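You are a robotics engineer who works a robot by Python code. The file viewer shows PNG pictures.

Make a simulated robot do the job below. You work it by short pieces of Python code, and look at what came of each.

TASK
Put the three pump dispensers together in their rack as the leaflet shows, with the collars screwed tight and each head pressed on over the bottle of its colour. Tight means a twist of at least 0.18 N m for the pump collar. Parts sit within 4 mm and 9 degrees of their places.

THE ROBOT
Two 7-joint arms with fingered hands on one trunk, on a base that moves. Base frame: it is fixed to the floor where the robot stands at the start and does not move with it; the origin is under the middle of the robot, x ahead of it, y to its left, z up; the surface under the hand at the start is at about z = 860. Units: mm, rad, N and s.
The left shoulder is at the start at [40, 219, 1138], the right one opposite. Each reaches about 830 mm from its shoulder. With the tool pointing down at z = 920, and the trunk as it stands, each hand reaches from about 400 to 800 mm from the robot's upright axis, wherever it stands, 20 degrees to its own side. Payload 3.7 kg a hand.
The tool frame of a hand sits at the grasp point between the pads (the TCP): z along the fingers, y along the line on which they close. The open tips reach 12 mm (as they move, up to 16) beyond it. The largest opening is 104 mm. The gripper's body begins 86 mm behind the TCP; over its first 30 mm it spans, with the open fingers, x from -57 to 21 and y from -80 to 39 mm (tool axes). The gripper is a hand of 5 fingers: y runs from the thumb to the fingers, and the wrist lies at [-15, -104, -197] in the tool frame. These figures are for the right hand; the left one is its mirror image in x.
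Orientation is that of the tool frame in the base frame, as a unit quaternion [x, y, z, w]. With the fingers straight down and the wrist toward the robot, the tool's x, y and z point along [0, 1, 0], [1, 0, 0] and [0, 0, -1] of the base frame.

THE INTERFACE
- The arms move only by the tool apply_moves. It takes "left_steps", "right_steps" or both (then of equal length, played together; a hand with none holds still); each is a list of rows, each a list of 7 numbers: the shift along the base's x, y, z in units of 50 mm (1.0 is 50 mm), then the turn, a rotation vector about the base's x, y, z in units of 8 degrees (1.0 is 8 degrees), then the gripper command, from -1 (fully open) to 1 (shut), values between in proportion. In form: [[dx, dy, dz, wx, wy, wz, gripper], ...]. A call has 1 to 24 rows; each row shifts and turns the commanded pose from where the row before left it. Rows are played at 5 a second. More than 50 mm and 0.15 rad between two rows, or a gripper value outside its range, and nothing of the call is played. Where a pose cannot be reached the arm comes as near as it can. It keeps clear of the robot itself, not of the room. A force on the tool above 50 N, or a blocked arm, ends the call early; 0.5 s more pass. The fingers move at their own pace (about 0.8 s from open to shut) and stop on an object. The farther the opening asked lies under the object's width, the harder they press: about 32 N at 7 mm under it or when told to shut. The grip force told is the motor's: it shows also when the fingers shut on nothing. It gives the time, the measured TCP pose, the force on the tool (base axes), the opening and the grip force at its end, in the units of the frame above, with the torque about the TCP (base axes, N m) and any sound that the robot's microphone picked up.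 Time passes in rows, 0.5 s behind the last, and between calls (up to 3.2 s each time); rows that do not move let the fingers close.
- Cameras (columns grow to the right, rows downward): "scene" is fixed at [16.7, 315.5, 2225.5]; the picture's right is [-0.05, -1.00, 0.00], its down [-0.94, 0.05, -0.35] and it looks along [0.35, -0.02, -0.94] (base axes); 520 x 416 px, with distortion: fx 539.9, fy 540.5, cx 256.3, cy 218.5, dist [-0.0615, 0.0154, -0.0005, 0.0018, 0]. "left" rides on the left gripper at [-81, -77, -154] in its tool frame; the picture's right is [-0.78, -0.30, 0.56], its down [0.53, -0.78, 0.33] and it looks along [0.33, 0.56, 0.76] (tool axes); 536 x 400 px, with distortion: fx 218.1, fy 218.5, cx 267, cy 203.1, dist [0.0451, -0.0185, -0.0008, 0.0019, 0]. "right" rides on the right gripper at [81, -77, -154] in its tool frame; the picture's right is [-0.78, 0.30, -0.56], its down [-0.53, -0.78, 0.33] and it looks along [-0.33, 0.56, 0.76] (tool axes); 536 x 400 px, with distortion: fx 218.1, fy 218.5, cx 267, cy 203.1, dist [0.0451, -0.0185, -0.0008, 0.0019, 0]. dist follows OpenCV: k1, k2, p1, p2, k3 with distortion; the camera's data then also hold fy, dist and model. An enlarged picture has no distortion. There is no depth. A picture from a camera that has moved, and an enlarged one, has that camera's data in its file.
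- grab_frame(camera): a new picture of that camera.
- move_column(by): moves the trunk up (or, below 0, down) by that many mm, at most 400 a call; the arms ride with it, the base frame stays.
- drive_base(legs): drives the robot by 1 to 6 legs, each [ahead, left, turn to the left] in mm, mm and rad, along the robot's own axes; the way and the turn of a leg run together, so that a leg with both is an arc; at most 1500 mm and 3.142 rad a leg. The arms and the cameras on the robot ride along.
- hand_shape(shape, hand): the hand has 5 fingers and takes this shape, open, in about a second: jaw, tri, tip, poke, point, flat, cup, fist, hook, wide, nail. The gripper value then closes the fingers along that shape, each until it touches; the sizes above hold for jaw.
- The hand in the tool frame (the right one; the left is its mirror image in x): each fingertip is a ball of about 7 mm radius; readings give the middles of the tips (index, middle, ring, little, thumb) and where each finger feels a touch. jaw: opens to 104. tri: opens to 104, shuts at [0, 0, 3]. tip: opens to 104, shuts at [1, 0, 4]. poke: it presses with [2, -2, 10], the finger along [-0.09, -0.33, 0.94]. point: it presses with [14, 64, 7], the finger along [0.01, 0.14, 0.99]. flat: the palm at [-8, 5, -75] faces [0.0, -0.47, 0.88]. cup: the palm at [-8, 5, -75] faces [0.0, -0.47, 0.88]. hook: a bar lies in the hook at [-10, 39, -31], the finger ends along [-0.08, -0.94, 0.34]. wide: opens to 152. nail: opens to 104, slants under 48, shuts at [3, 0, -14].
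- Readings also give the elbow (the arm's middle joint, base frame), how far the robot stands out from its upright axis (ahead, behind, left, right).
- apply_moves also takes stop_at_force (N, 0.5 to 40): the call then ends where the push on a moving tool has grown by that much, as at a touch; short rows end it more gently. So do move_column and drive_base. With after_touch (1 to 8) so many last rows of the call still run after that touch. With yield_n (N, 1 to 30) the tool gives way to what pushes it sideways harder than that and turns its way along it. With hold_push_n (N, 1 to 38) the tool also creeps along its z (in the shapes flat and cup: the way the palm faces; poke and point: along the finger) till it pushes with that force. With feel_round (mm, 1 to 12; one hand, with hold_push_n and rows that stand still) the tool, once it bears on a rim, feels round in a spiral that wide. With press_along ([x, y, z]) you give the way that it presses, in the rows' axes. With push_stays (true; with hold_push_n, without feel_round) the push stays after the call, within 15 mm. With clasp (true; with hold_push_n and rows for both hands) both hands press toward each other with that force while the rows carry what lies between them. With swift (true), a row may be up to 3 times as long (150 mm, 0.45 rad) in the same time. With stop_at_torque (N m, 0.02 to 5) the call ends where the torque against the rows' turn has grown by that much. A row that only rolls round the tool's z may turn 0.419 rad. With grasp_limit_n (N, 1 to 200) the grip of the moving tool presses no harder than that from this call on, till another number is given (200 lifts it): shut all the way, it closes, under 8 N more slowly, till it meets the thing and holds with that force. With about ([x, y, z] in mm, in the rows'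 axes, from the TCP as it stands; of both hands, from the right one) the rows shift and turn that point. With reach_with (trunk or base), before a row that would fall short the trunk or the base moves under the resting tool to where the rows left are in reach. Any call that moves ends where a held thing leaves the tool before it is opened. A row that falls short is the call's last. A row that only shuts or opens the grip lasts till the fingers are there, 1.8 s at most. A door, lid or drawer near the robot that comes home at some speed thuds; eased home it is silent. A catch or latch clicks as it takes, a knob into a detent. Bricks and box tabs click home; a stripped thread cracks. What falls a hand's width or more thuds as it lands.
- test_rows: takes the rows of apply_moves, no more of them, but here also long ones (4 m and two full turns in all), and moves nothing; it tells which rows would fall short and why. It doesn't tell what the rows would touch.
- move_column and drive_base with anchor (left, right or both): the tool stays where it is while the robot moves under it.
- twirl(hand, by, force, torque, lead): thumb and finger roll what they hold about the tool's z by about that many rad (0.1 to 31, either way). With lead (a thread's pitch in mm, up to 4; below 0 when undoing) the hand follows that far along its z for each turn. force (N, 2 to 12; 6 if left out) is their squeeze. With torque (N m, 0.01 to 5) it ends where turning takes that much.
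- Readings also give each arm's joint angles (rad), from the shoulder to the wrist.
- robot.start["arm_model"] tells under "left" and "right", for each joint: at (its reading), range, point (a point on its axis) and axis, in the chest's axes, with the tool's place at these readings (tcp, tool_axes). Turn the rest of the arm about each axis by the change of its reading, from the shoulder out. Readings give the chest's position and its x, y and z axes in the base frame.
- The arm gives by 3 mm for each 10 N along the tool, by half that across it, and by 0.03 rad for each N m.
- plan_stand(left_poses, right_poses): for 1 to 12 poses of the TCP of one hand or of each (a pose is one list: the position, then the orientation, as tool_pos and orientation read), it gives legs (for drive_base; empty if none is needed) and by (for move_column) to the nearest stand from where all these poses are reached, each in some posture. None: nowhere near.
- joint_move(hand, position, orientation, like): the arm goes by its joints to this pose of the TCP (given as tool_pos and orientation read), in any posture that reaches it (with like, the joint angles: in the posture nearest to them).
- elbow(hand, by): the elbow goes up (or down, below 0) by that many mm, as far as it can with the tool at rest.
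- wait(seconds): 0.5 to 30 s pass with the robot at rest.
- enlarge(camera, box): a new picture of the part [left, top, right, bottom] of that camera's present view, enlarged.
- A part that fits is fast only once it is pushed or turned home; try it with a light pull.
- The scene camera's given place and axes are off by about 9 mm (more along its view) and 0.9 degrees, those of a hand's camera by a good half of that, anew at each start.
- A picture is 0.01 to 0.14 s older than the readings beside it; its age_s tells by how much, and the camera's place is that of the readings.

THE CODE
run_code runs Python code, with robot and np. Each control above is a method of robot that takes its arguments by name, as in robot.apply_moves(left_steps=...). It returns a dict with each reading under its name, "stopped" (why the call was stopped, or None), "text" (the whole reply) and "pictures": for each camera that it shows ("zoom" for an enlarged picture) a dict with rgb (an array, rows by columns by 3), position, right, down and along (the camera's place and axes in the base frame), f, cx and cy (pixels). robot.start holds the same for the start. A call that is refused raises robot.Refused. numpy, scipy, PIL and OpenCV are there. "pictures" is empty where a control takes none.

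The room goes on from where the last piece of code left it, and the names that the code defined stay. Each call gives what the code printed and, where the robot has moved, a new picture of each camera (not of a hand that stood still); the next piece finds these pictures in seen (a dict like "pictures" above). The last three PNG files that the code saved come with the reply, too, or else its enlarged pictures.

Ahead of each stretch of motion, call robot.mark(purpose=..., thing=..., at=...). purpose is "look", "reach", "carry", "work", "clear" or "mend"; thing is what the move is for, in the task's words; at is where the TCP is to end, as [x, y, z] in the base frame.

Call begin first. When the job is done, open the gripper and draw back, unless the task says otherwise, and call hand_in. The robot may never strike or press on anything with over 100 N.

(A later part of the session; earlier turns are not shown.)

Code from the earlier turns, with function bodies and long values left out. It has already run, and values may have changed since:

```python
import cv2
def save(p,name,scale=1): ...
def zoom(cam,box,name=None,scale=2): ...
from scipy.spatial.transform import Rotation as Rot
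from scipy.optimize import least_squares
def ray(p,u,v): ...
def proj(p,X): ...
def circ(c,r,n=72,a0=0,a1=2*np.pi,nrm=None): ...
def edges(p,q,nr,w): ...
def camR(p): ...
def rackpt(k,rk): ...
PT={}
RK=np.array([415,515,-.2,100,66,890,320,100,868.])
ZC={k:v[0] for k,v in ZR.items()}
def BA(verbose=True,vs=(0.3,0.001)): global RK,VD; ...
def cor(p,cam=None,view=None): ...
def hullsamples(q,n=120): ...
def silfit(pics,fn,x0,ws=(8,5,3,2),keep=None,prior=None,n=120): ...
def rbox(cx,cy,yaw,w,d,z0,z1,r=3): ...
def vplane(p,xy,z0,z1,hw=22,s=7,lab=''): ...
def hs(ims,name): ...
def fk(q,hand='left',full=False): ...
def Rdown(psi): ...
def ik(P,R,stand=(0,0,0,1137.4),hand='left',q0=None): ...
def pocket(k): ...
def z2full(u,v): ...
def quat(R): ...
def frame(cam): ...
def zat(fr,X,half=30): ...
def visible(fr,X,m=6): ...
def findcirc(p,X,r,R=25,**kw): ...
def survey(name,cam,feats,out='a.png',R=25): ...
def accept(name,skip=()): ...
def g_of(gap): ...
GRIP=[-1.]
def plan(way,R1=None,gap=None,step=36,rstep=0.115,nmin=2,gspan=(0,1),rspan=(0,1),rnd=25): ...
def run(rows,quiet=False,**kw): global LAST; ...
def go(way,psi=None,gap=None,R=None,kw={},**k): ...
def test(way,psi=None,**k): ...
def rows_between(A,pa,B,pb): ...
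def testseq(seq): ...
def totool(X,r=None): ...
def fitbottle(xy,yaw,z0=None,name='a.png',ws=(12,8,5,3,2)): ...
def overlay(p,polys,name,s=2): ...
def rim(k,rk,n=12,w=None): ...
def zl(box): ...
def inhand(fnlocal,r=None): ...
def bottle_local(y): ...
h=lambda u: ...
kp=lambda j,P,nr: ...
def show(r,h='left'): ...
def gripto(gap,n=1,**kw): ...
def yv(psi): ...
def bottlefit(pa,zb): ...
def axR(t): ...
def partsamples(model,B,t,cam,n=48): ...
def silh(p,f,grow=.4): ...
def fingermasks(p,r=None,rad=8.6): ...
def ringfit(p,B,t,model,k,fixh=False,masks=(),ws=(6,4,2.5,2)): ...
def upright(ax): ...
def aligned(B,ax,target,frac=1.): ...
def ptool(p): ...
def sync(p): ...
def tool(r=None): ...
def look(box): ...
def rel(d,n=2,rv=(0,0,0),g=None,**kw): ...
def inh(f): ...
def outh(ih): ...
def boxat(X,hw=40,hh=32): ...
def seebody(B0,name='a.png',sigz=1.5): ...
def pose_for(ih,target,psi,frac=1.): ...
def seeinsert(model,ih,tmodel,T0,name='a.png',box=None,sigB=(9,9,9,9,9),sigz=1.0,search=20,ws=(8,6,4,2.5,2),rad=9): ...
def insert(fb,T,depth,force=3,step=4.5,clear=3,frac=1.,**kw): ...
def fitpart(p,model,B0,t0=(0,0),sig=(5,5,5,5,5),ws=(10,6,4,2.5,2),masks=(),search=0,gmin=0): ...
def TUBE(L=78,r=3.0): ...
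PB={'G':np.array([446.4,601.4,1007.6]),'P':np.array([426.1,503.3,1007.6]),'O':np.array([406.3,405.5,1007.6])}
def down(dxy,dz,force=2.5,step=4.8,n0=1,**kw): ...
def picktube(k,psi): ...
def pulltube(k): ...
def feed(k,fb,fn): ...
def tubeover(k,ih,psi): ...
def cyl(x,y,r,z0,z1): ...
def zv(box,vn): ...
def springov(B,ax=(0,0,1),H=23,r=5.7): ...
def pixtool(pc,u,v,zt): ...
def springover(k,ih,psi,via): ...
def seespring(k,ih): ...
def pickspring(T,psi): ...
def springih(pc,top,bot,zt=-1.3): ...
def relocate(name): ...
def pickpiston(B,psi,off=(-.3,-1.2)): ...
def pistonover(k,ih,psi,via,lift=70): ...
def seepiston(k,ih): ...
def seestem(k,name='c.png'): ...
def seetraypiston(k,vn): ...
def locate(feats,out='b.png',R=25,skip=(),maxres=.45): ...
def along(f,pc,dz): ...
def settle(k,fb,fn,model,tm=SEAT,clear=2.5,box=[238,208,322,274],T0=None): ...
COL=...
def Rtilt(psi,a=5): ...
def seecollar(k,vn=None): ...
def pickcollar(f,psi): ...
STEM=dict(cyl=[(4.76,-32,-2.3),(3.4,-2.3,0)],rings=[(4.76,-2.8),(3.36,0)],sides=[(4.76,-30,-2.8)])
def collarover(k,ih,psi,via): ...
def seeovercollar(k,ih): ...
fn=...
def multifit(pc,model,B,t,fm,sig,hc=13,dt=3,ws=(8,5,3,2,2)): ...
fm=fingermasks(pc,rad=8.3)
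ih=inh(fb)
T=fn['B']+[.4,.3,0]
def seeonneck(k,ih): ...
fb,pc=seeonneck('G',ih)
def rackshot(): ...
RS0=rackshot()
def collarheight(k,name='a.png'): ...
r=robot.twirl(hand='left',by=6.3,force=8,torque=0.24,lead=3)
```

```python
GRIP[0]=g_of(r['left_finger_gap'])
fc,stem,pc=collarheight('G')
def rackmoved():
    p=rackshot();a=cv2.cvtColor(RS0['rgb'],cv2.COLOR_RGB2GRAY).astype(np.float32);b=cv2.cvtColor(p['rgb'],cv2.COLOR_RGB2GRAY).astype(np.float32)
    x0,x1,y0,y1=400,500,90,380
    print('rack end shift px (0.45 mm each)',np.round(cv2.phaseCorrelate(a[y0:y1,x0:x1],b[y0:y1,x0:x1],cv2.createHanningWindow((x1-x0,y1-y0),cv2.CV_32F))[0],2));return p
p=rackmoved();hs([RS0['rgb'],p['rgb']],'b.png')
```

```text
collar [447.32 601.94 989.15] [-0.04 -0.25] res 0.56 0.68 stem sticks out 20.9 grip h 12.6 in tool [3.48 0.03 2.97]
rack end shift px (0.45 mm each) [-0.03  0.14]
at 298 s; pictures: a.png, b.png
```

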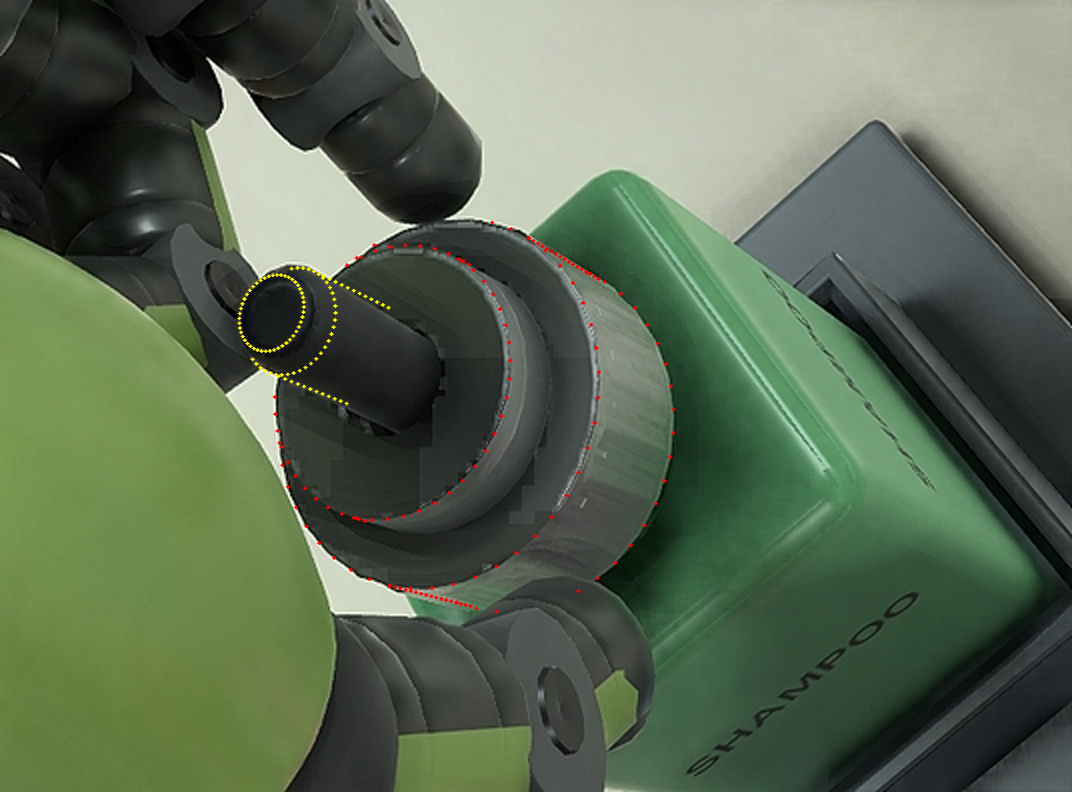

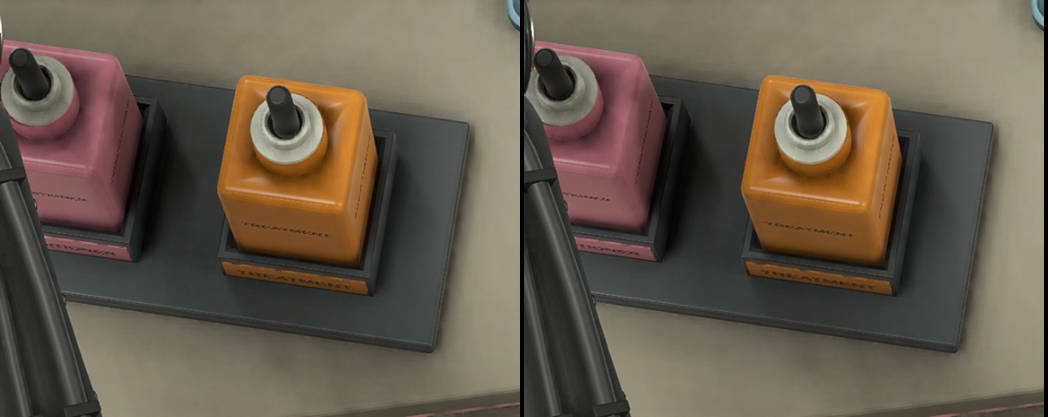

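```python
C2=dict(cyl=COL['cyl'],rings=COL['rings'][:3],sides=COL['sides'])
def inside(P,masks): return np.array([any(cv2.pointPolygonTest(np.array(m,np.float32),(float(a),float(b)),False)>=0 for m in masks) for a,b in P])
ZS=978.6
def gauge(k,name='a.png',hz=None):
    """height of the collar's lower edge over the bottle's shoulder"""
    pc=look([225,200,355,310]);fm=fingermasks(pc,rad=10);P,R=tool();hz=hz or P[2]-16.5
    fs=dict(B=PB[k]+[0,0,33],t=(0,0),model=dict(cyl=[(6,-22,0)]))
    fc=fitpart(pc,C2,np.r_[PB[k][:2],hz],masks=fm+silh(pc,fs),sig=(3,3,3,.3,.3),search=35,ws=(8,5,3,2))
    mk=fm+silh(pc,fc,2)+silh(pc,fs);x0=[-11.5,fc['B'][0],fc['B'][1],ZS]
    low=cv2.convexHull(proj(pc,rbox(*PB[k][:2],RK[2],64,64,872,915)).astype(np.float32))[:,0]
    top=cv2.convexHull(proj(pc,rbox(*PB[k][:2],RK[2],58,58,ZS-45,ZS+2)).astype(np.float32))[:,0]
    x,qs,e=silfit([pc],lambda y:rbox(y[1],y[2],np.radians(y[0]),51.1,51.1,y[3]-104.2,y[3]),x0,ws=(14,10,6,3,2),prior=[3,3,3,3],n=300,keep=lambda j,Q,nr:~inside(Q,mk)&inside(Q,[top]))
    f2=fitpart(pc,C2,along(fc,pc,0)['B'],masks=fm+silh(pc,fs),sig=(3,3,3,.3,.3),ws=(3,2))
    c=fc['B']+[0,0,17];o=pc['position'];d=c-o;s=(x[1:3]-o[:2])@d[:2]/(d[:2]@d[:2]);X=o+d*s
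    print('bottle',x,'collar',fc['B'],'res %.2f'%fc['res'],'GAP on bottle axis %.2f'%(X[2]-17-x[3]),'side %.2f'%np.linalg.norm(X[:2]-x[1:3]),'free %.2f'%(fc['B'][2]-x[3]),'in tool',totool(fc['B']+[0,0,13]))
    q=qs[0];overlay(pc,[fc['q'],q[~inside(q,mk)&inside(q,[top])]],name);return fc,x,pc
fc,xb,pc=gauge('G')
```

```text
bottle [-11.32 447.2  602.99 975.1 ] collar [447.33 601.9  989.26] res 0.54 GAP on bottle axis 12.53 side 0.22 free 14.16 in tool [3.45 0.   2.86]
at 298 s; pictures: a.png
```

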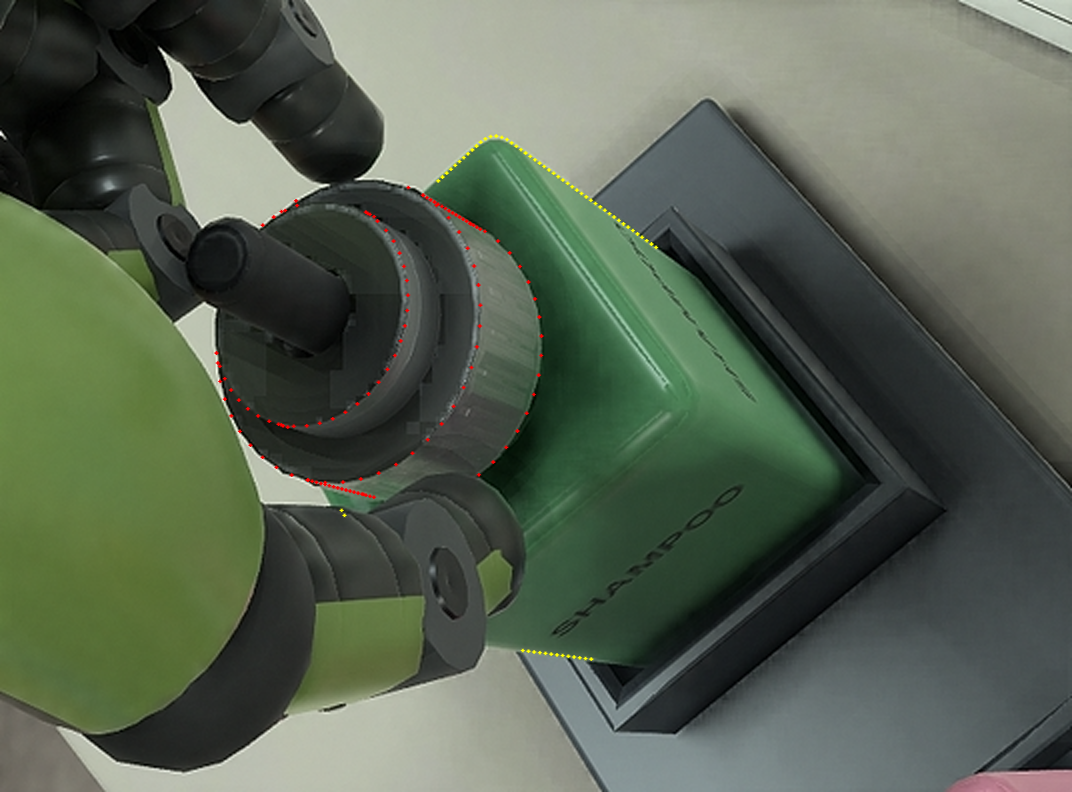

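```python
def resect(pc,pts):
    R0=camR(pc)
    def cam(x):
        R=R0@Rot.from_rotvec(x[3:]).as_matrix();q=dict(pc);q.update(position=pc['position']+x[:3],right=R[:,0],down=R[:,1],along=R[:,2]);return q
    X=np.array([rackpt(k,RK) for k in pts]);U=np.array([[h(u),h(v)] for u,v in pts.values()])
    s=least_squares(lambda x:np.r_[(proj(cam(x),X)-U).ravel()/.7,x[:3]/1.2,x[3:]/.0015],np.zeros(6),x_scale='jac');print('resect',s.x[:3],np.degrees(s.x[3:]),s.fun[:-6].round(1));return cam(s.x)
pr=resect(pc,dict(RG_fl=(673,207),RG_fr=(915,486),RG_nr=(615,731)))
fm=fingermasks(pc,rad=10);fs=dict(B=PB['G']+[0,0,33],t=(0,0),model=dict(cyl=[(6,-22,0)]))
mk=fm+silh(pc,fc,2)+silh(pc,fs);top=cv2.convexHull(proj(pc,rbox(*PB['G'][:2],RK[2],58,58,ZS-45,ZS+2)).astype(np.float32))[:,0]
for zs in(977.5,978.6):
    x,qs,e=silfit([pr],lambda y:rbox(y[1],y[2],np.radians(y[0]),51.1,51.1,zs-104.2,zs),xb[:3],ws=(10,6,3,2),prior=[3,3,3],n=300,keep=lambda j,Q,nr:~inside(Q,mk)&inside(Q,[top]));print(zs,x,e)
    def onaxis(u,v,xy):
        o,d=ray(pr,u,v);s=(xy-o[:2])@d[:2]/(d[:2]@d[:2]);X=o+d*s;return X[2].round(1),np.linalg.norm(X[:2]-xy).round(2)
    print(' collar top',onaxis(*proj(pc,fc['B']+[0,0,25.7])[0],x[1:3]),'stem top',onaxis(h(216),h(259),x[1:3]))
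print(ZC['n'],RK,pocket('G'))
```

```text
resect [-0.06  0.77 -0.46] [ 0.02 -0.   -0.01] [ 0.8 -1.  -1.9  0.4  1.2  0.4]
977.5 [-12.76 446.85 602.2 ] 0.0
 collar top (np.float64(1015.0), np.float64(0.6)) stem top (np.float64(1034.7), np.float64(1.77))
978.6 [-12.37 446.98 601.67] 0.0
 collar top (np.float64(1015.8), np.float64(0.65)) stem top (np.float64(1035.4), np.float64(1.81))
987.3944521280808 [427.51 504.21  -0.2  100.05  63.24 902.53 318.96  98.44 871.79] [447.34 602.27]
at 298 s; pictures: none, as the robot has not moved
```

```python
P,R=tool();c=fc['B']+[0,0,13.5];R1=Rtilt(65,7.5);P1=c-R1@np.array([.2,-.5,3.4]);print(P1-P)
r=go(P1,R=R1,step=4,rstep=.04);print(r['left_fingertips'])
fc,xb,pc=gauge('G')
```

```text
[-2.93  1.91  0.78]
t 299.3 P [ 446.9  601.5 1005.6] psi 64.9 zax [0.12, -0.057] F [-0.2, -0.6, -0.2] M [0.0, -0.01, -0.01] gap 42.3 grip 0.2
   q [1.607, 2.101, -1.618, 1.531, 1.114, -1.047, 0.988] elbow [95.2, 416.1, 1207.1] touch None
[[-0.2, 28.1, 4.0], [9.1, -2.6, -47.1], [24.8, -6.9, -55.2], [36.6, -8.0, -62.3], [-0.1, -29.1, 2.6]]
bottle [-10.12 448.57 601.4  976.81] collar [447.7  601.48 990.57] res 0.31 GAP on bottle axis 14.24 side 0.82 free 13.76 in tool [ 1.39 -0.55  3.07]
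at 299 s; pictures: scene, left, a.png
```

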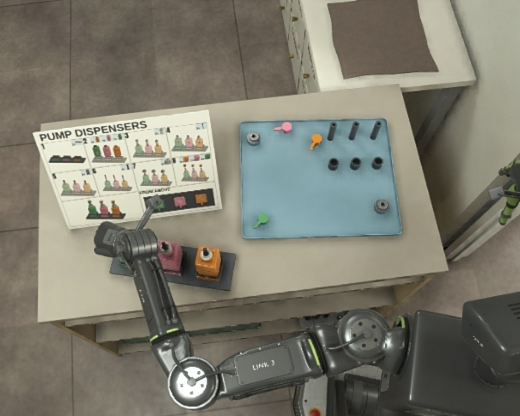

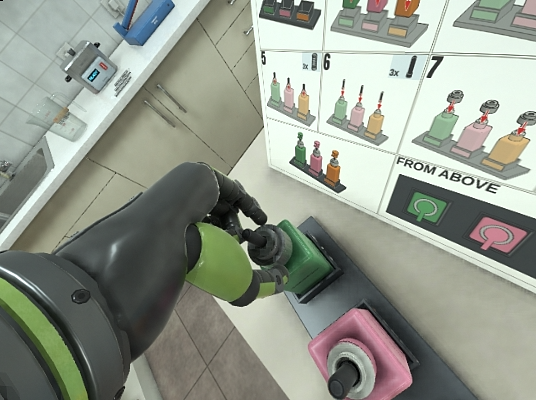

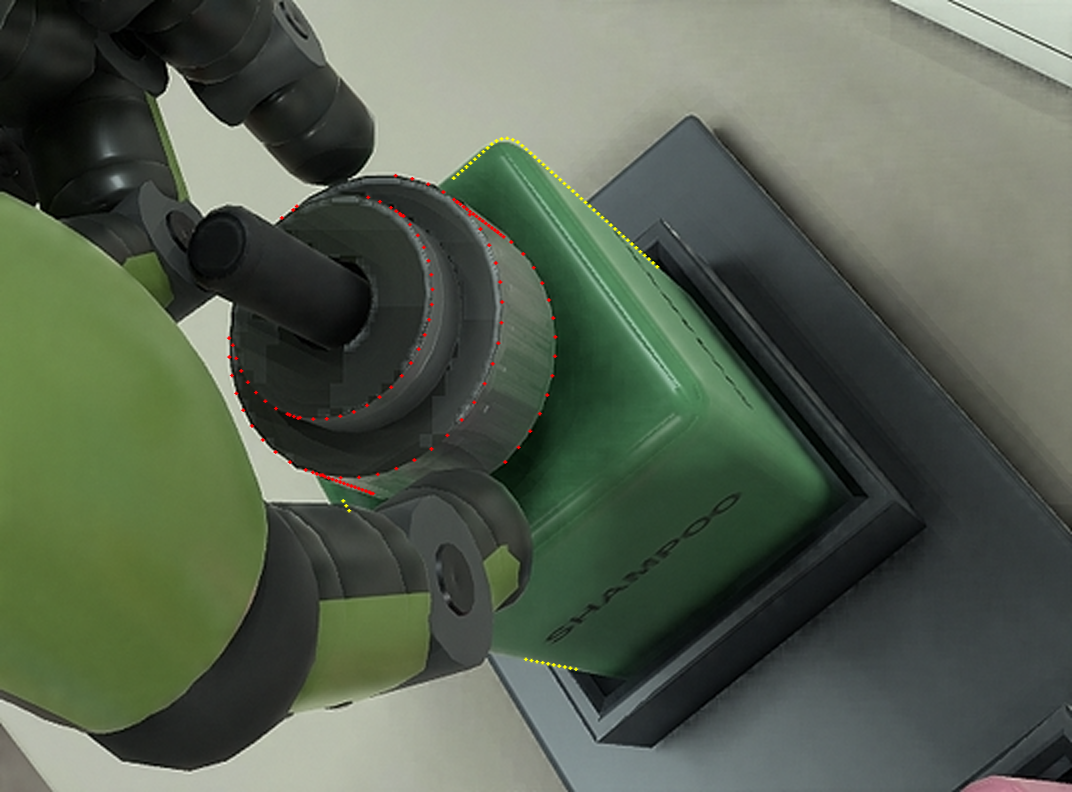

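```python
def brief(r): print([l for l in r['text'].split('\n') if not l.startswith(('left_','right_','trunk','robot x','stands out','chest','at ','left joints'))])
r=robot.twirl(hand='left',by=13,force=10,torque=0.24,lead=2.5);LAST=r;GRIP[0]=g_of(r['left_finger_gap']);show(r)
fc,xb,pc=gauge('G');p=rackmoved()
```

```text
t 353.1 P [ 446.4  601.8 1003.4] psi 64.9 zax [0.118, -0.057] F [-0.2, -0.1, 0.5] M [0.0, 0.01, -0.03] gap 39.9 grip 0.1
   q [1.606, 2.101, -1.623, 1.531, 1.112, -1.042, 0.99] elbow [95.2, 416.1, 1207.1] touch None
    ['fingers rolled: 12.985', 'strokes: 26']
bottle [-13.59 447.19 602.69 976.23] collar [447.36 601.53 986.18] res 0.37 GAP on bottle axis 7.97 side 0.11 free 9.95 in tool [ 1.06 -0.58  4.86]
rack end shift px (0.45 mm each) [-0.04 -0.02]
at 353 s; pictures: scene, a.png
```

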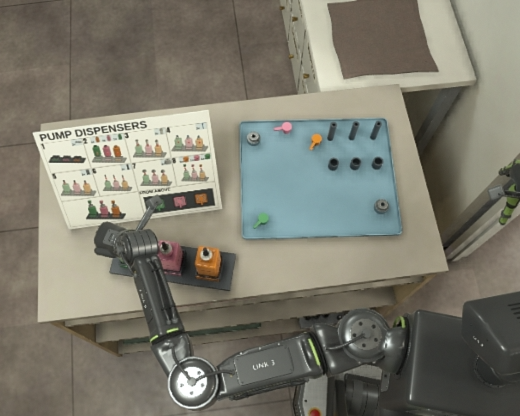

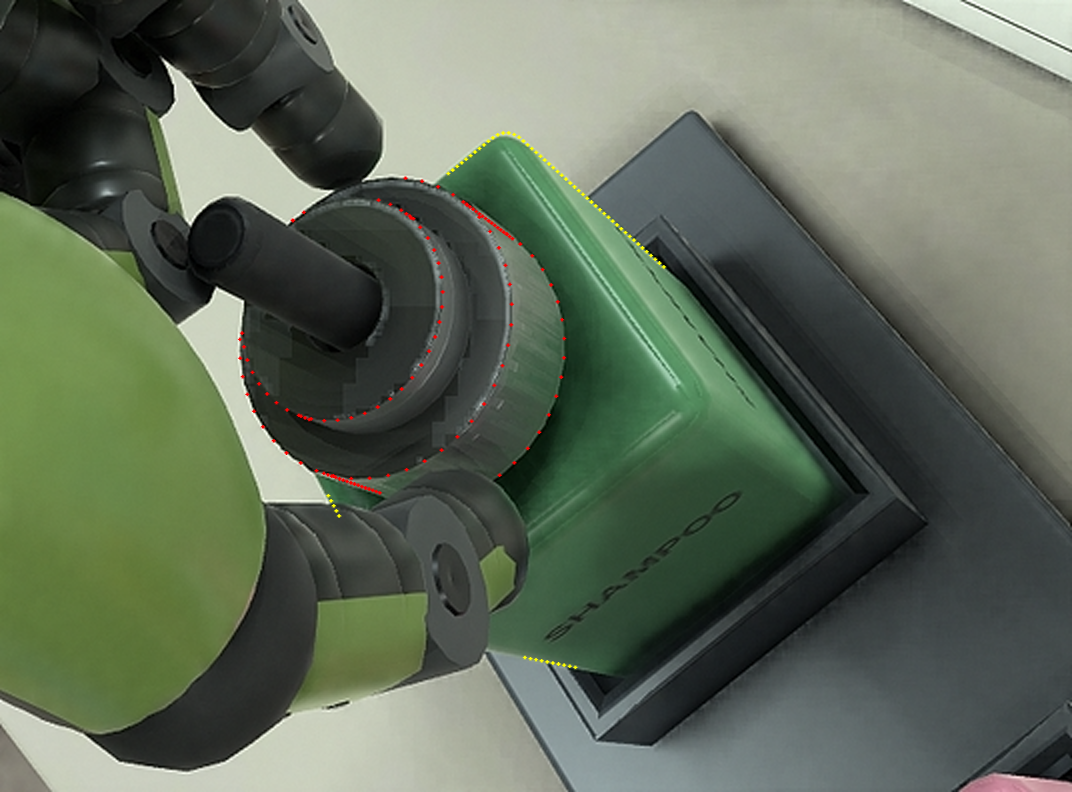

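```python
P,R=tool();ab=fc['B']+[0,0,14]-P;ab[2]=0;print(ab)
r=gripto(0,2,grasp_limit_n=24);print(r['left_fingertips'])
M0_=np.array(r['left_moment'])
def wrist(deg,per=2.,tq=.22,about=(0,0,0),**kw):
    n=int(np.ceil(abs(deg)/per));return run([[0,0,0,0,0,-deg/n/8,GRIP[0]]]*n,stop_at_torque=tq,about=[float(a) for a in about],**kw)
r=wrist(44,2,.22,ab);print(r['left_fingertips'])
p=rackmoved();fc,xb,pc=gauge('G')
```

```text
[-0.63 -0.37  0.  ]
t 355.1 P [ 446.7  601.7 1003.4] psi 65.0 zax [0.121, -0.055] F [1.0, 0.4, 2.3] M [0.03, -0.04, 0.02] gap 29.8 grip 14.2
   q [1.606, 2.101, -1.625, 1.531, 1.11, -1.04, 0.991] elbow [95.2, 416.1, 1207.1] touch [[0.8, 17.1, 3.5], None, None, None, [0.9, -19.0, 2.7]]
[[-1.3, 20.4, 3.8], [8.4, -3.2, -58.9], [24.9, -4.7, -64.5], [37.0, -6.2, -70.4], [0.0, -24.5, 3.7]]
t 357.2 P [ 446.1  602.2 1003.5] psi 57.4 zax [0.11, -0.072] F [-0.2, 0.5, 0.1] M [0.13, -0.03, 0.22] gap 28.4 grip 23.7
   q [1.613, 2.119, -1.623, 1.501, 1.208, -0.976, 0.794] elbow [87.8, 410.5, 1205.3] touch [[-1.5, 17.8, 4.2], None, None, None, [-3.0, -18.1, 1.9]]
    ['stopped in row 5 (left hand): the torque grew by the amount asked; the commanded pose is now the measured one']
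[[-2.8, 20.0, 4.3], [7.7, -2.1, -58.8], [24.8, -3.9, -66.5], [37.0, -5.1, -70.5], [-5.0, -20.9, 2.4]]
rack end shift px (0.45 mm each) [ 0.04 -0.07]
bottle [-13.78 446.72 603.55 976.25] collar [446.62 601.98 987.77] res 0.46 GAP on bottle axis 8.91 side 0.26 free 11.52 in tool [ 0.56 -0.75  4.06]
at 357 s; pictures: scene, left, a.png
```

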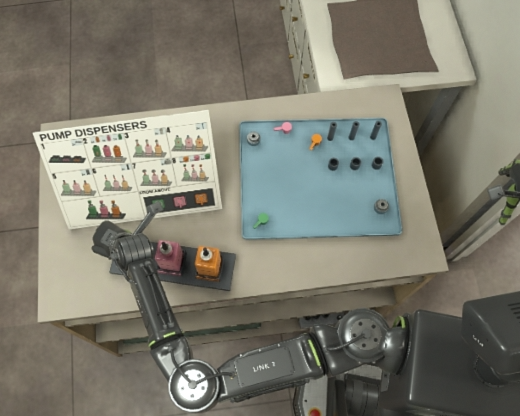

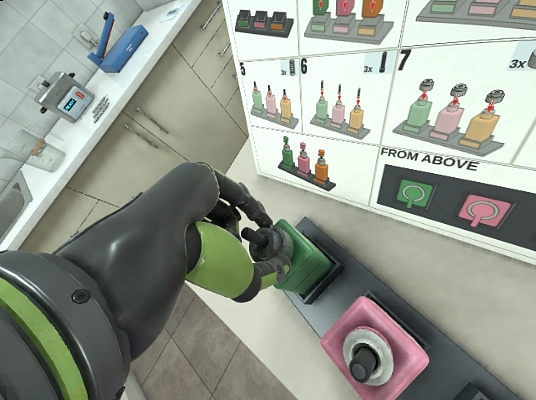

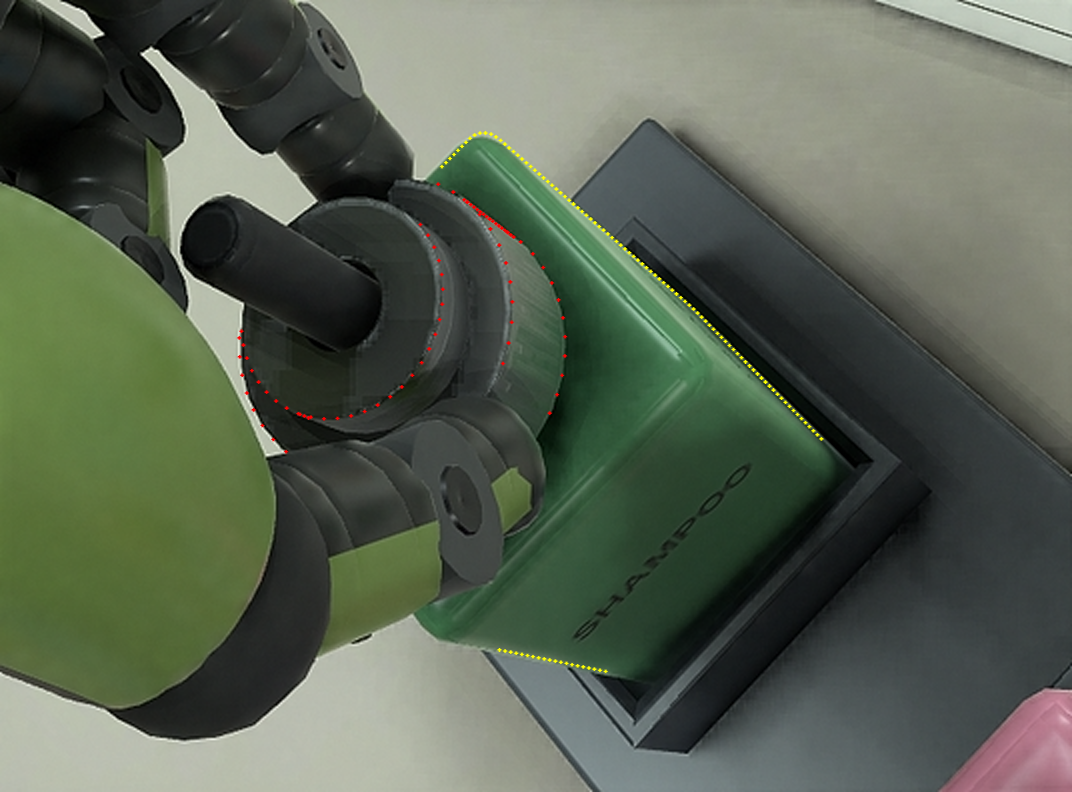

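```python
r=robot.wait(seconds=0.6);show(r);print(r['text'])
```

```text
t 357.8 P [ 446.1  602.2 1003.5] psi 57.4 zax [0.11, -0.072] F [-0.5, -0.2, 0.1] M [0.11, -0.04, 0.18] gap 28.4 grip 23.6
   q [1.613, 2.119, -1.623, 1.501, 1.208, -0.976, 0.794] elbow [87.8, 410.5, 1205.3] touch [[-2.1, 16.8, 5.1], None, None, None, [-2.3, -17.2, 2.1]]
time: 357.8
left_tool_pos: [446.1, 602.2, 1003.5]
left_orientation: [0.28, 0.958, -0.019, 0.063]
left_contact_force: [-0.5, -0.2, 0.1]
left_mean force: [0.74, 0.01, -0.27]
left_moment: [0.11, -0.04, 0.18]
left_finger_gap: 28.4
left_gripper_force: 23.6
left_shape: tip
left_fingertips: [[-2.8, 20.0, 4.3], [7.7, -2.1, -58.8], [24.8, -3.9, -66.5], [37.0, -5.1, -70.5], [-3.8, -21.9, 1.7]]
left_touch: [[-2.1, 16.8, 5.1], -, -, -, [-2.3, -17.2, 2.1]]
left_joint angles: [1.613, 2.119, -1.623, 1.501, 1.208, -0.976, 0.794]
left_elbow: [87.8, 410.5, 1205.3]
right_tool_pos: [457.9, -264.3, 1145.8]
right_orientation: [0.791, 0.611, -0.001, 0.0]
right_contact_force: [0.3, 0.6, 0.4]
right_mean force: [-0.09, -0.19, -0.2]
right_moment: [0.02, -0.02, 0.02]
right_finger_gap: 103.8
right_gripper_force: 0.0
right_shape: jaw
right_fingertips: [[6.3, 58.1, 3.3], [-10.4, 59.1, 3.6], [-28.0, 58.6, 0.3], [-43.1, 56.6, -19.0], [-0.7, -58.5, 1.7]]
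right_joint angles: [1.693, 0.508, -1.222, 2.105, 1.21, -1.855, 1.464]
right_elbow: [289.3, -527.7, 1254.6]
trunk travel left (down, up): [-450.0, 21.0]
robot x, y, heading: [65.9, -96.7, -0.259]
stands out: [498.0, 307.0, 826.0, 423.0]
chest position: [67.1, -97.2, 1211.1]
chest axes: [[0.9673, -0.2538, -0.0008], [0.2538, 0.9673, -0.0023], [0.0013, 0.002, 1.0]]
at 358 s; pictures: scene
```

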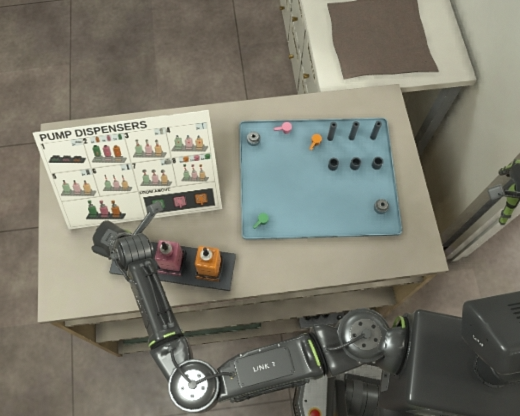

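```python
robot.mark(purpose='work',thing='pump collar on the green bottle',at=[446,602,1003])
print(ab)
r=wrist(3,1,.08,ab)
print(r['text'])
```

```text
[-0.63 -0.37  0.  ]
t 358.7 P [ 446.7  602.1 1003.4] psi 54.5 zax [0.108, -0.074] F [0.2, -0.3, 1.4] M [0.12, -0.01, 0.27] gap 28.0 grip 23.4
   q [1.62, 2.121, -1.627, 1.484, 1.251, -0.955, 0.712] elbow [85.2, 412.6, 1205.8] touch [[-1.4, 16.5, 5.4], None, None, None, [-2.1, -17.5, 2.0]]
time: 358.7
left_tool_pos: [446.7, 602.1, 1003.4]
left_orientation: [0.304, 0.95, -0.019, 0.063]
left_contact_force: [0.2, -0.3, 1.4]
left_moment: [0.12, -0.01, 0.27]
left_finger_gap: 28.0
left_gripper_force: 23.4
left_shape: tip
left_fingertips: [[-2.8, 20.0, 4.3], [7.7, -2.1, -58.8], [24.8, -3.9, -66.5], [37.0, -5.1, -70.5], [-4.9, -21.4, 2.8]]
left_touch: [[-1.4, 16.5, 5.4], -, -, -, [-2.1, -17.5, 2.0]]
left_joint angles: [1.62, 2.121, -1.627, 1.484, 1.251, -0.955, 0.712]
left_elbow: [85.2, 412.6, 1205.8]
right_tool_pos: [457.8, -264.5, 1145.8]
right_orientation: [0.791, 0.611, -0.001, 0.0]
right_contact_force: [0.0, -0.2, 0.3]
right_moment: [-0.03, -0.01, 0.02]
right_finger_gap: 103.8
right_gripper_force: 0.1
right_shape: jaw
right_fingertips: [[6.3, 58.1, 3.3], [-10.4, 59.1, 3.6], [-28.0, 58.6, 0.3], [-43.1, 56.6, -19.0], [-0.7, -58.5, 1.7]]
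right_joint angles: [1.693, 0.506, -1.222, 2.105, 1.21, -1.857, 1.464]
right_elbow: [289.3, -527.7, 1254.6]
left joints allow a turn about the tool's z of: [1.396, -1.92]
trunk travel left (down, up): [-450.0, 21.0]
robot x, y, heading: [65.9, -96.7, -0.259]
stands out: [498.0, 307.0, 828.0, 423.0]
chest position: [67.0, -97.6, 1211.2]
chest axes: [[0.9673, -0.2538, -0.0008], [0.2538, 0.9673, -0.002], [0.0012, 0.0017, 1.0]]
at 359 s; pictures: scene, left
```

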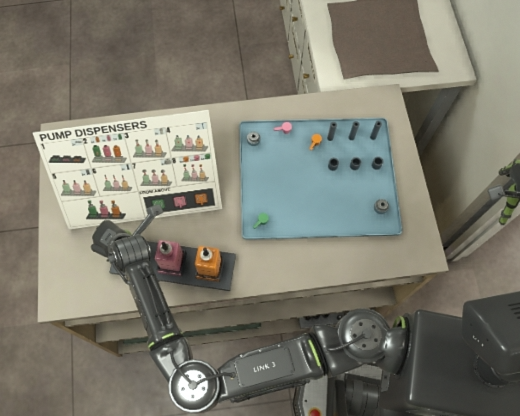

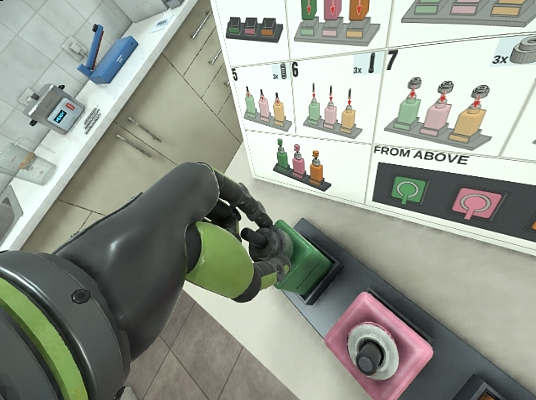

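```python
p=zoom('scene',[232,112,332,192],'a.png');pc=cor(p,'scene');print(pc['rgb'].shape)
pts=[circ(np.r_[PT['c1'][:2],889.9],13.4,40),circ(np.r_[PT['c1'][:2],864.3],18.6,40)]
for s in(-1,1):pts.append(circ(np.r_[PT['c1'][:2]+s*33*np.array([np.cos(np.radians(25)),np.sin(np.radians(25))]),872],7,20))
overlay(pc,[proj(pc,x) for x in pts],'a.png')
```

```text
(417, 520, 3)
at 359 s; pictures: a.png
```

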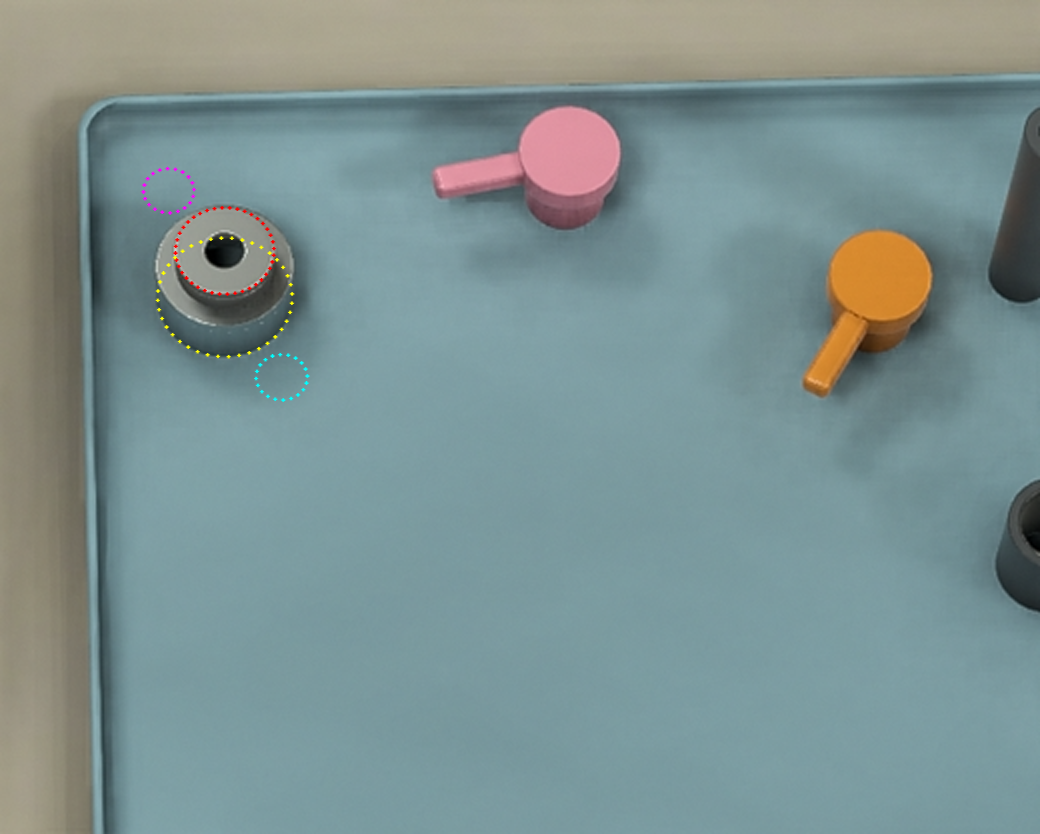

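```python
def Rtilt(psi,a=7.5):
    return Rdown(psi)@Rot.from_euler('y',-a,degrees=True).as_matrix()
robot.mark(purpose='clear',thing='pump collar on the green bottle',at=[446,602,1075])
r=gripto(52,2)
P,R=tool();c=PT['c1']
robot.mark(purpose='reach',thing='pump collar',at=[782,273,877])
R1=Rtilt(25);H=np.r_[c[:2]-(R1@np.array([.3,-.8,3.6]))[:2],906]
rows=plan([[P[0],P[1],1082],[560,350,1082],[H[0]-8,H[1],960],H],R1,rnd=[14,70,40],rspan=(.15,.85))
print(len(rows),robot.test_rows(left_steps=rows[:24])['text'])
r=run(rows)
```

```text
t 360.4 P [ 446.3  601.9 1003. ] psi 54.0 zax [0.108, -0.081] F [0.2, 0.3, -0.4] M [-0.02, -0.01, 0.0] gap 51.9 grip 0.2
   q [1.621, 2.121, -1.627, 1.48, 1.26, -0.955, 0.696] elbow [85.2, 412.6, 1205.8] touch None
21 every row is in reach
left fingertips at the last pose, as now bent (base frame): [[814.0, 287.0, 904.0], [774.0, 286.0, 953.0], [764.0, 300.0, 960.0], [758.0, 311.0, 964.0], [754.0, 258.0, 905.0]]
t 365.4 P [783.6 272.3 907.4] psi 25.1 zax [0.059, -0.116] F [-0.1, -0.1, -0.9] M [0.01, 0.01, -0.05] gap 51.9 grip 0.0
   q [1.26, 1.052, -1.48, 1.058, 1.077, -0.796, 0.967] elbow [387.8, 318.2, 1171.6] touch None
at 365 s; pictures: scene, left
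```

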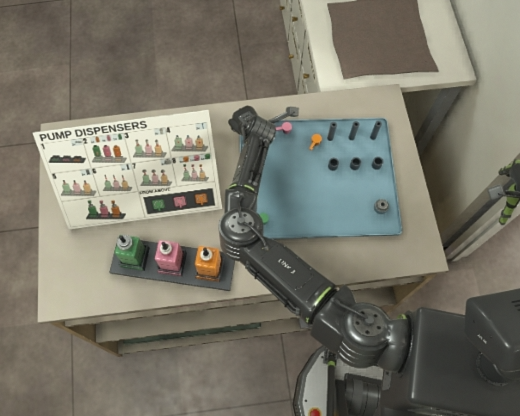

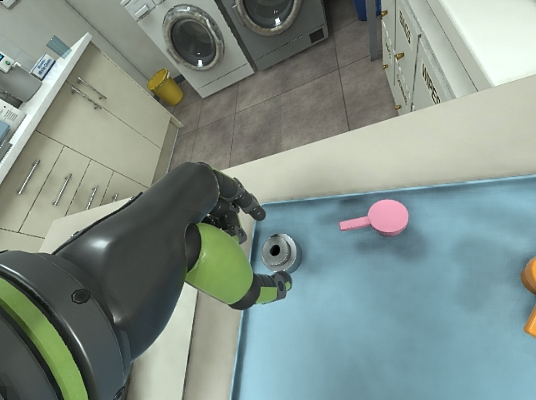

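```python
f=seecollar('c1')
p=zoom('scene',[105,222,245,300],'b.png')
pH=zl([330,180,420,250]);save(pH,'c.png',2)
```

```text
[783.45 274.38 864.38] 0.4064307649567458 [783.17 273.12 889.89]
at 365 s; pictures: a.png, b.png, c.png
```

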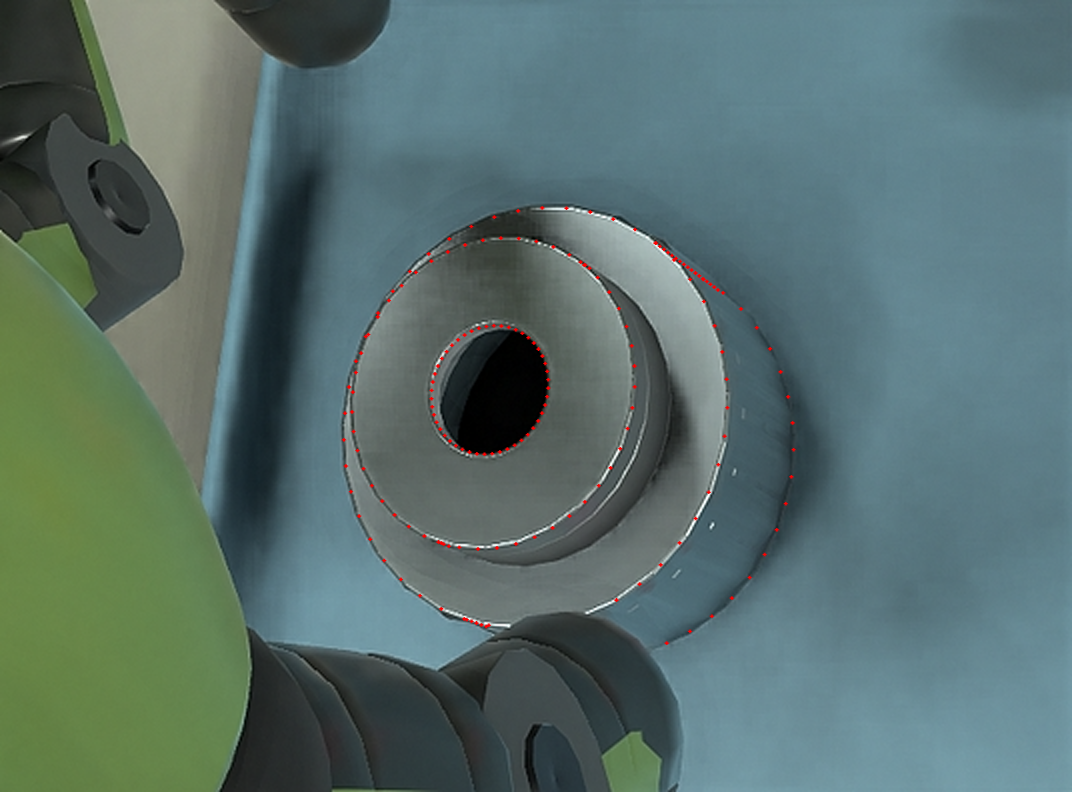

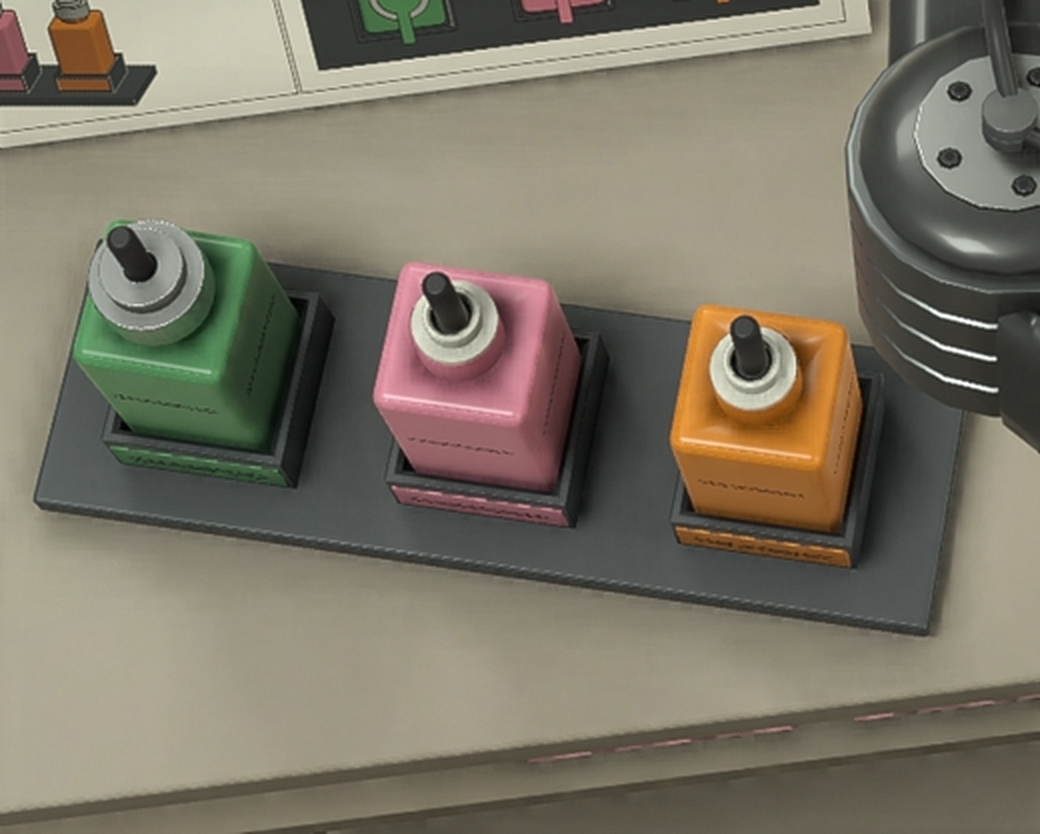

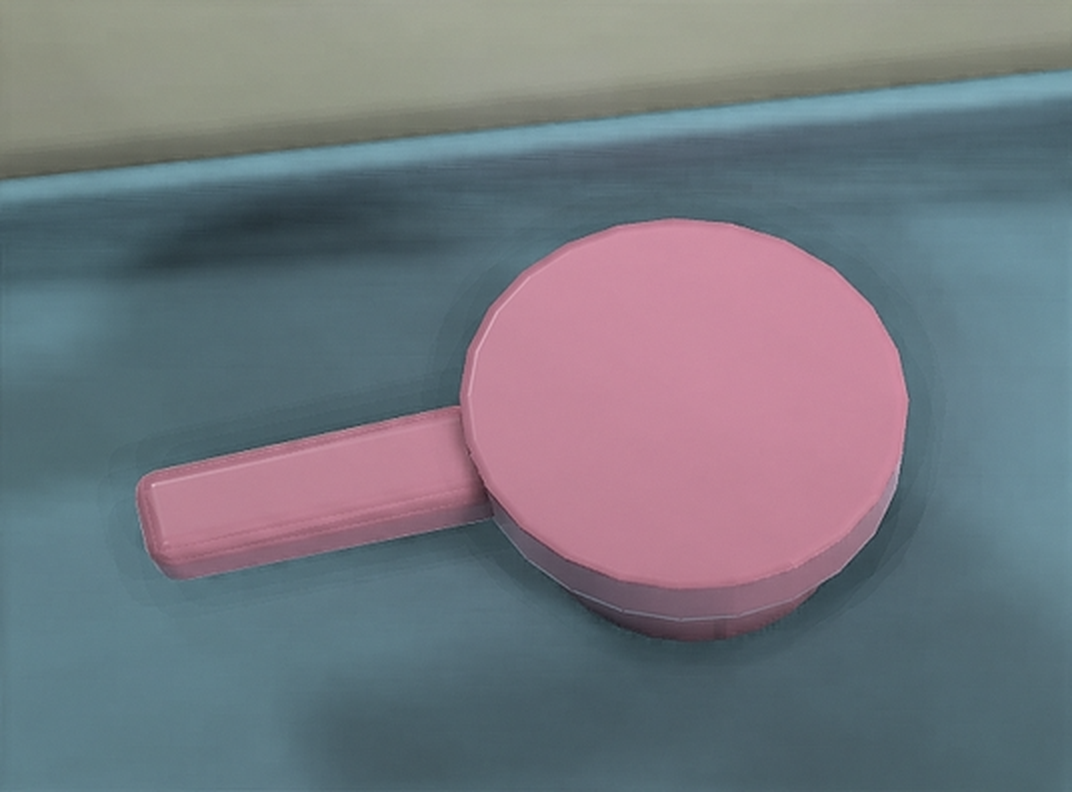

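```python
pHP=cor(pH)
g=pickcollar(f,25)
```

```text
t 366.5 P [783.5 275.4 880.5] psi 25.0 zax [0.057, -0.119] F [-0.2, 0.1, 0.4] M [0.01, 0.02, 0.01] gap 51.9 grip 0.1
   q [1.208, 1.026, -1.478, 1.007, 1.075, -0.74, 0.967] elbow [392.1, 310.6, 1159.4] touch None
t 368.0 P [783.4 275.7 880.6] psi 25.0 zax [0.056, -0.116] F [-0.2, -0.1, -0.1] M [0.0, 0.0, 0.03] gap 32.4 grip 3.6
   q [1.208, 1.026, -1.478, 1.007, 1.075, -0.74, 0.969] elbow [392.1, 310.6, 1159.4] touch [[-1.2, 17.2, 2.7], None, None, None, [-1.2, -20.5, 3.0]]
[[-0.5, 21.3, 3.8], [8.9, -2.3, -50.6], [24.9, -7.1, -59.1], [35.2, -7.8, -64.9], [0.3, -25.6, 4.0]]
[784.45 272.47 863.59] [ 1.04 -1.73] 0.29762382380579083 [-2.23 -1.21  4.1 ]
at 368 s; pictures: scene, left, b.png
```

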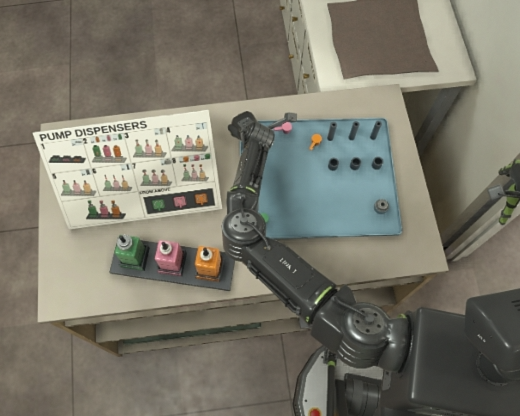

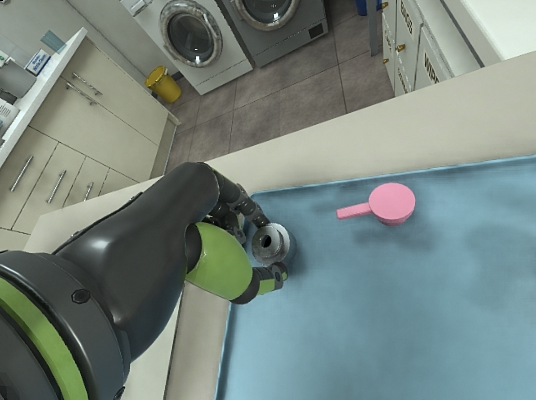

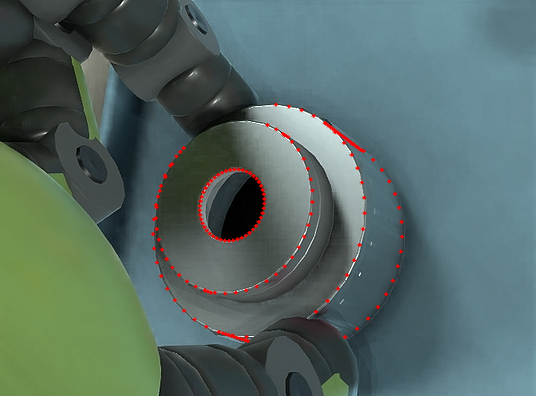

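```python
PB['P']=np.array([427.0,502.6,1007.6])
fb,fn,pc=collarover('P',inh(g),65,np.array([540,400,1080.]))
if fb is not None:
    fb=multifit(pc,COL,fb['B'],(0,0),fingermasks(pc,rad=8.3),(3,3,3,9,9))
    print('offset',fn['B']-fb['B'],'in tool',totool(fb['B']+13*fb['ax']));overlay(pc,[fb['q'],fn['q']],'a.png')
```

```text
t 371.9 P [ 422.9  504.3 1063.4] psi 64.9 zax [0.106, -0.093] F [0.3, 0.0, -0.4] M [-0.01, -0.01, 0.02] gap 31.4 grip 4.0
   q [1.534, 2.229, -1.396, 1.932, 1.148, -1.321, 1.178] elbow [54.8, 403.9, 1223.0] touch [[1.0, 16.0, 3.3], None, None, None, [-2.0, -21.4, 3.3]]
collar [ 424.87  500.41 1048.  ] tilt [-2.06 -0.76] res 0.67 in tool [-2.57 -1.87  3.1 ]
target [ 426.56  501.89 1008.95] res 0.34 offset [  1.69   1.48 -39.04]
   [ 425.    500.12 1048.46] [-2.24 -0.89] 0.67
   [ 424.95  500.13 1048.38] [-2.29 -0.79] 0.68
   [ 424.95  500.14 1048.38] [-2.28 -0.77] 0.68
   [ 424.98  500.21 1048.35] [-2.13 -0.89] 0.68
   [ 424.96  500.16 1048.37] [-2.22 -0.8 ] 0.70
offset [  1.56   1.76 -39.51] in tool [-2.82 -2.06  2.67]
at 372 s; pictures: scene, left, a.png
```

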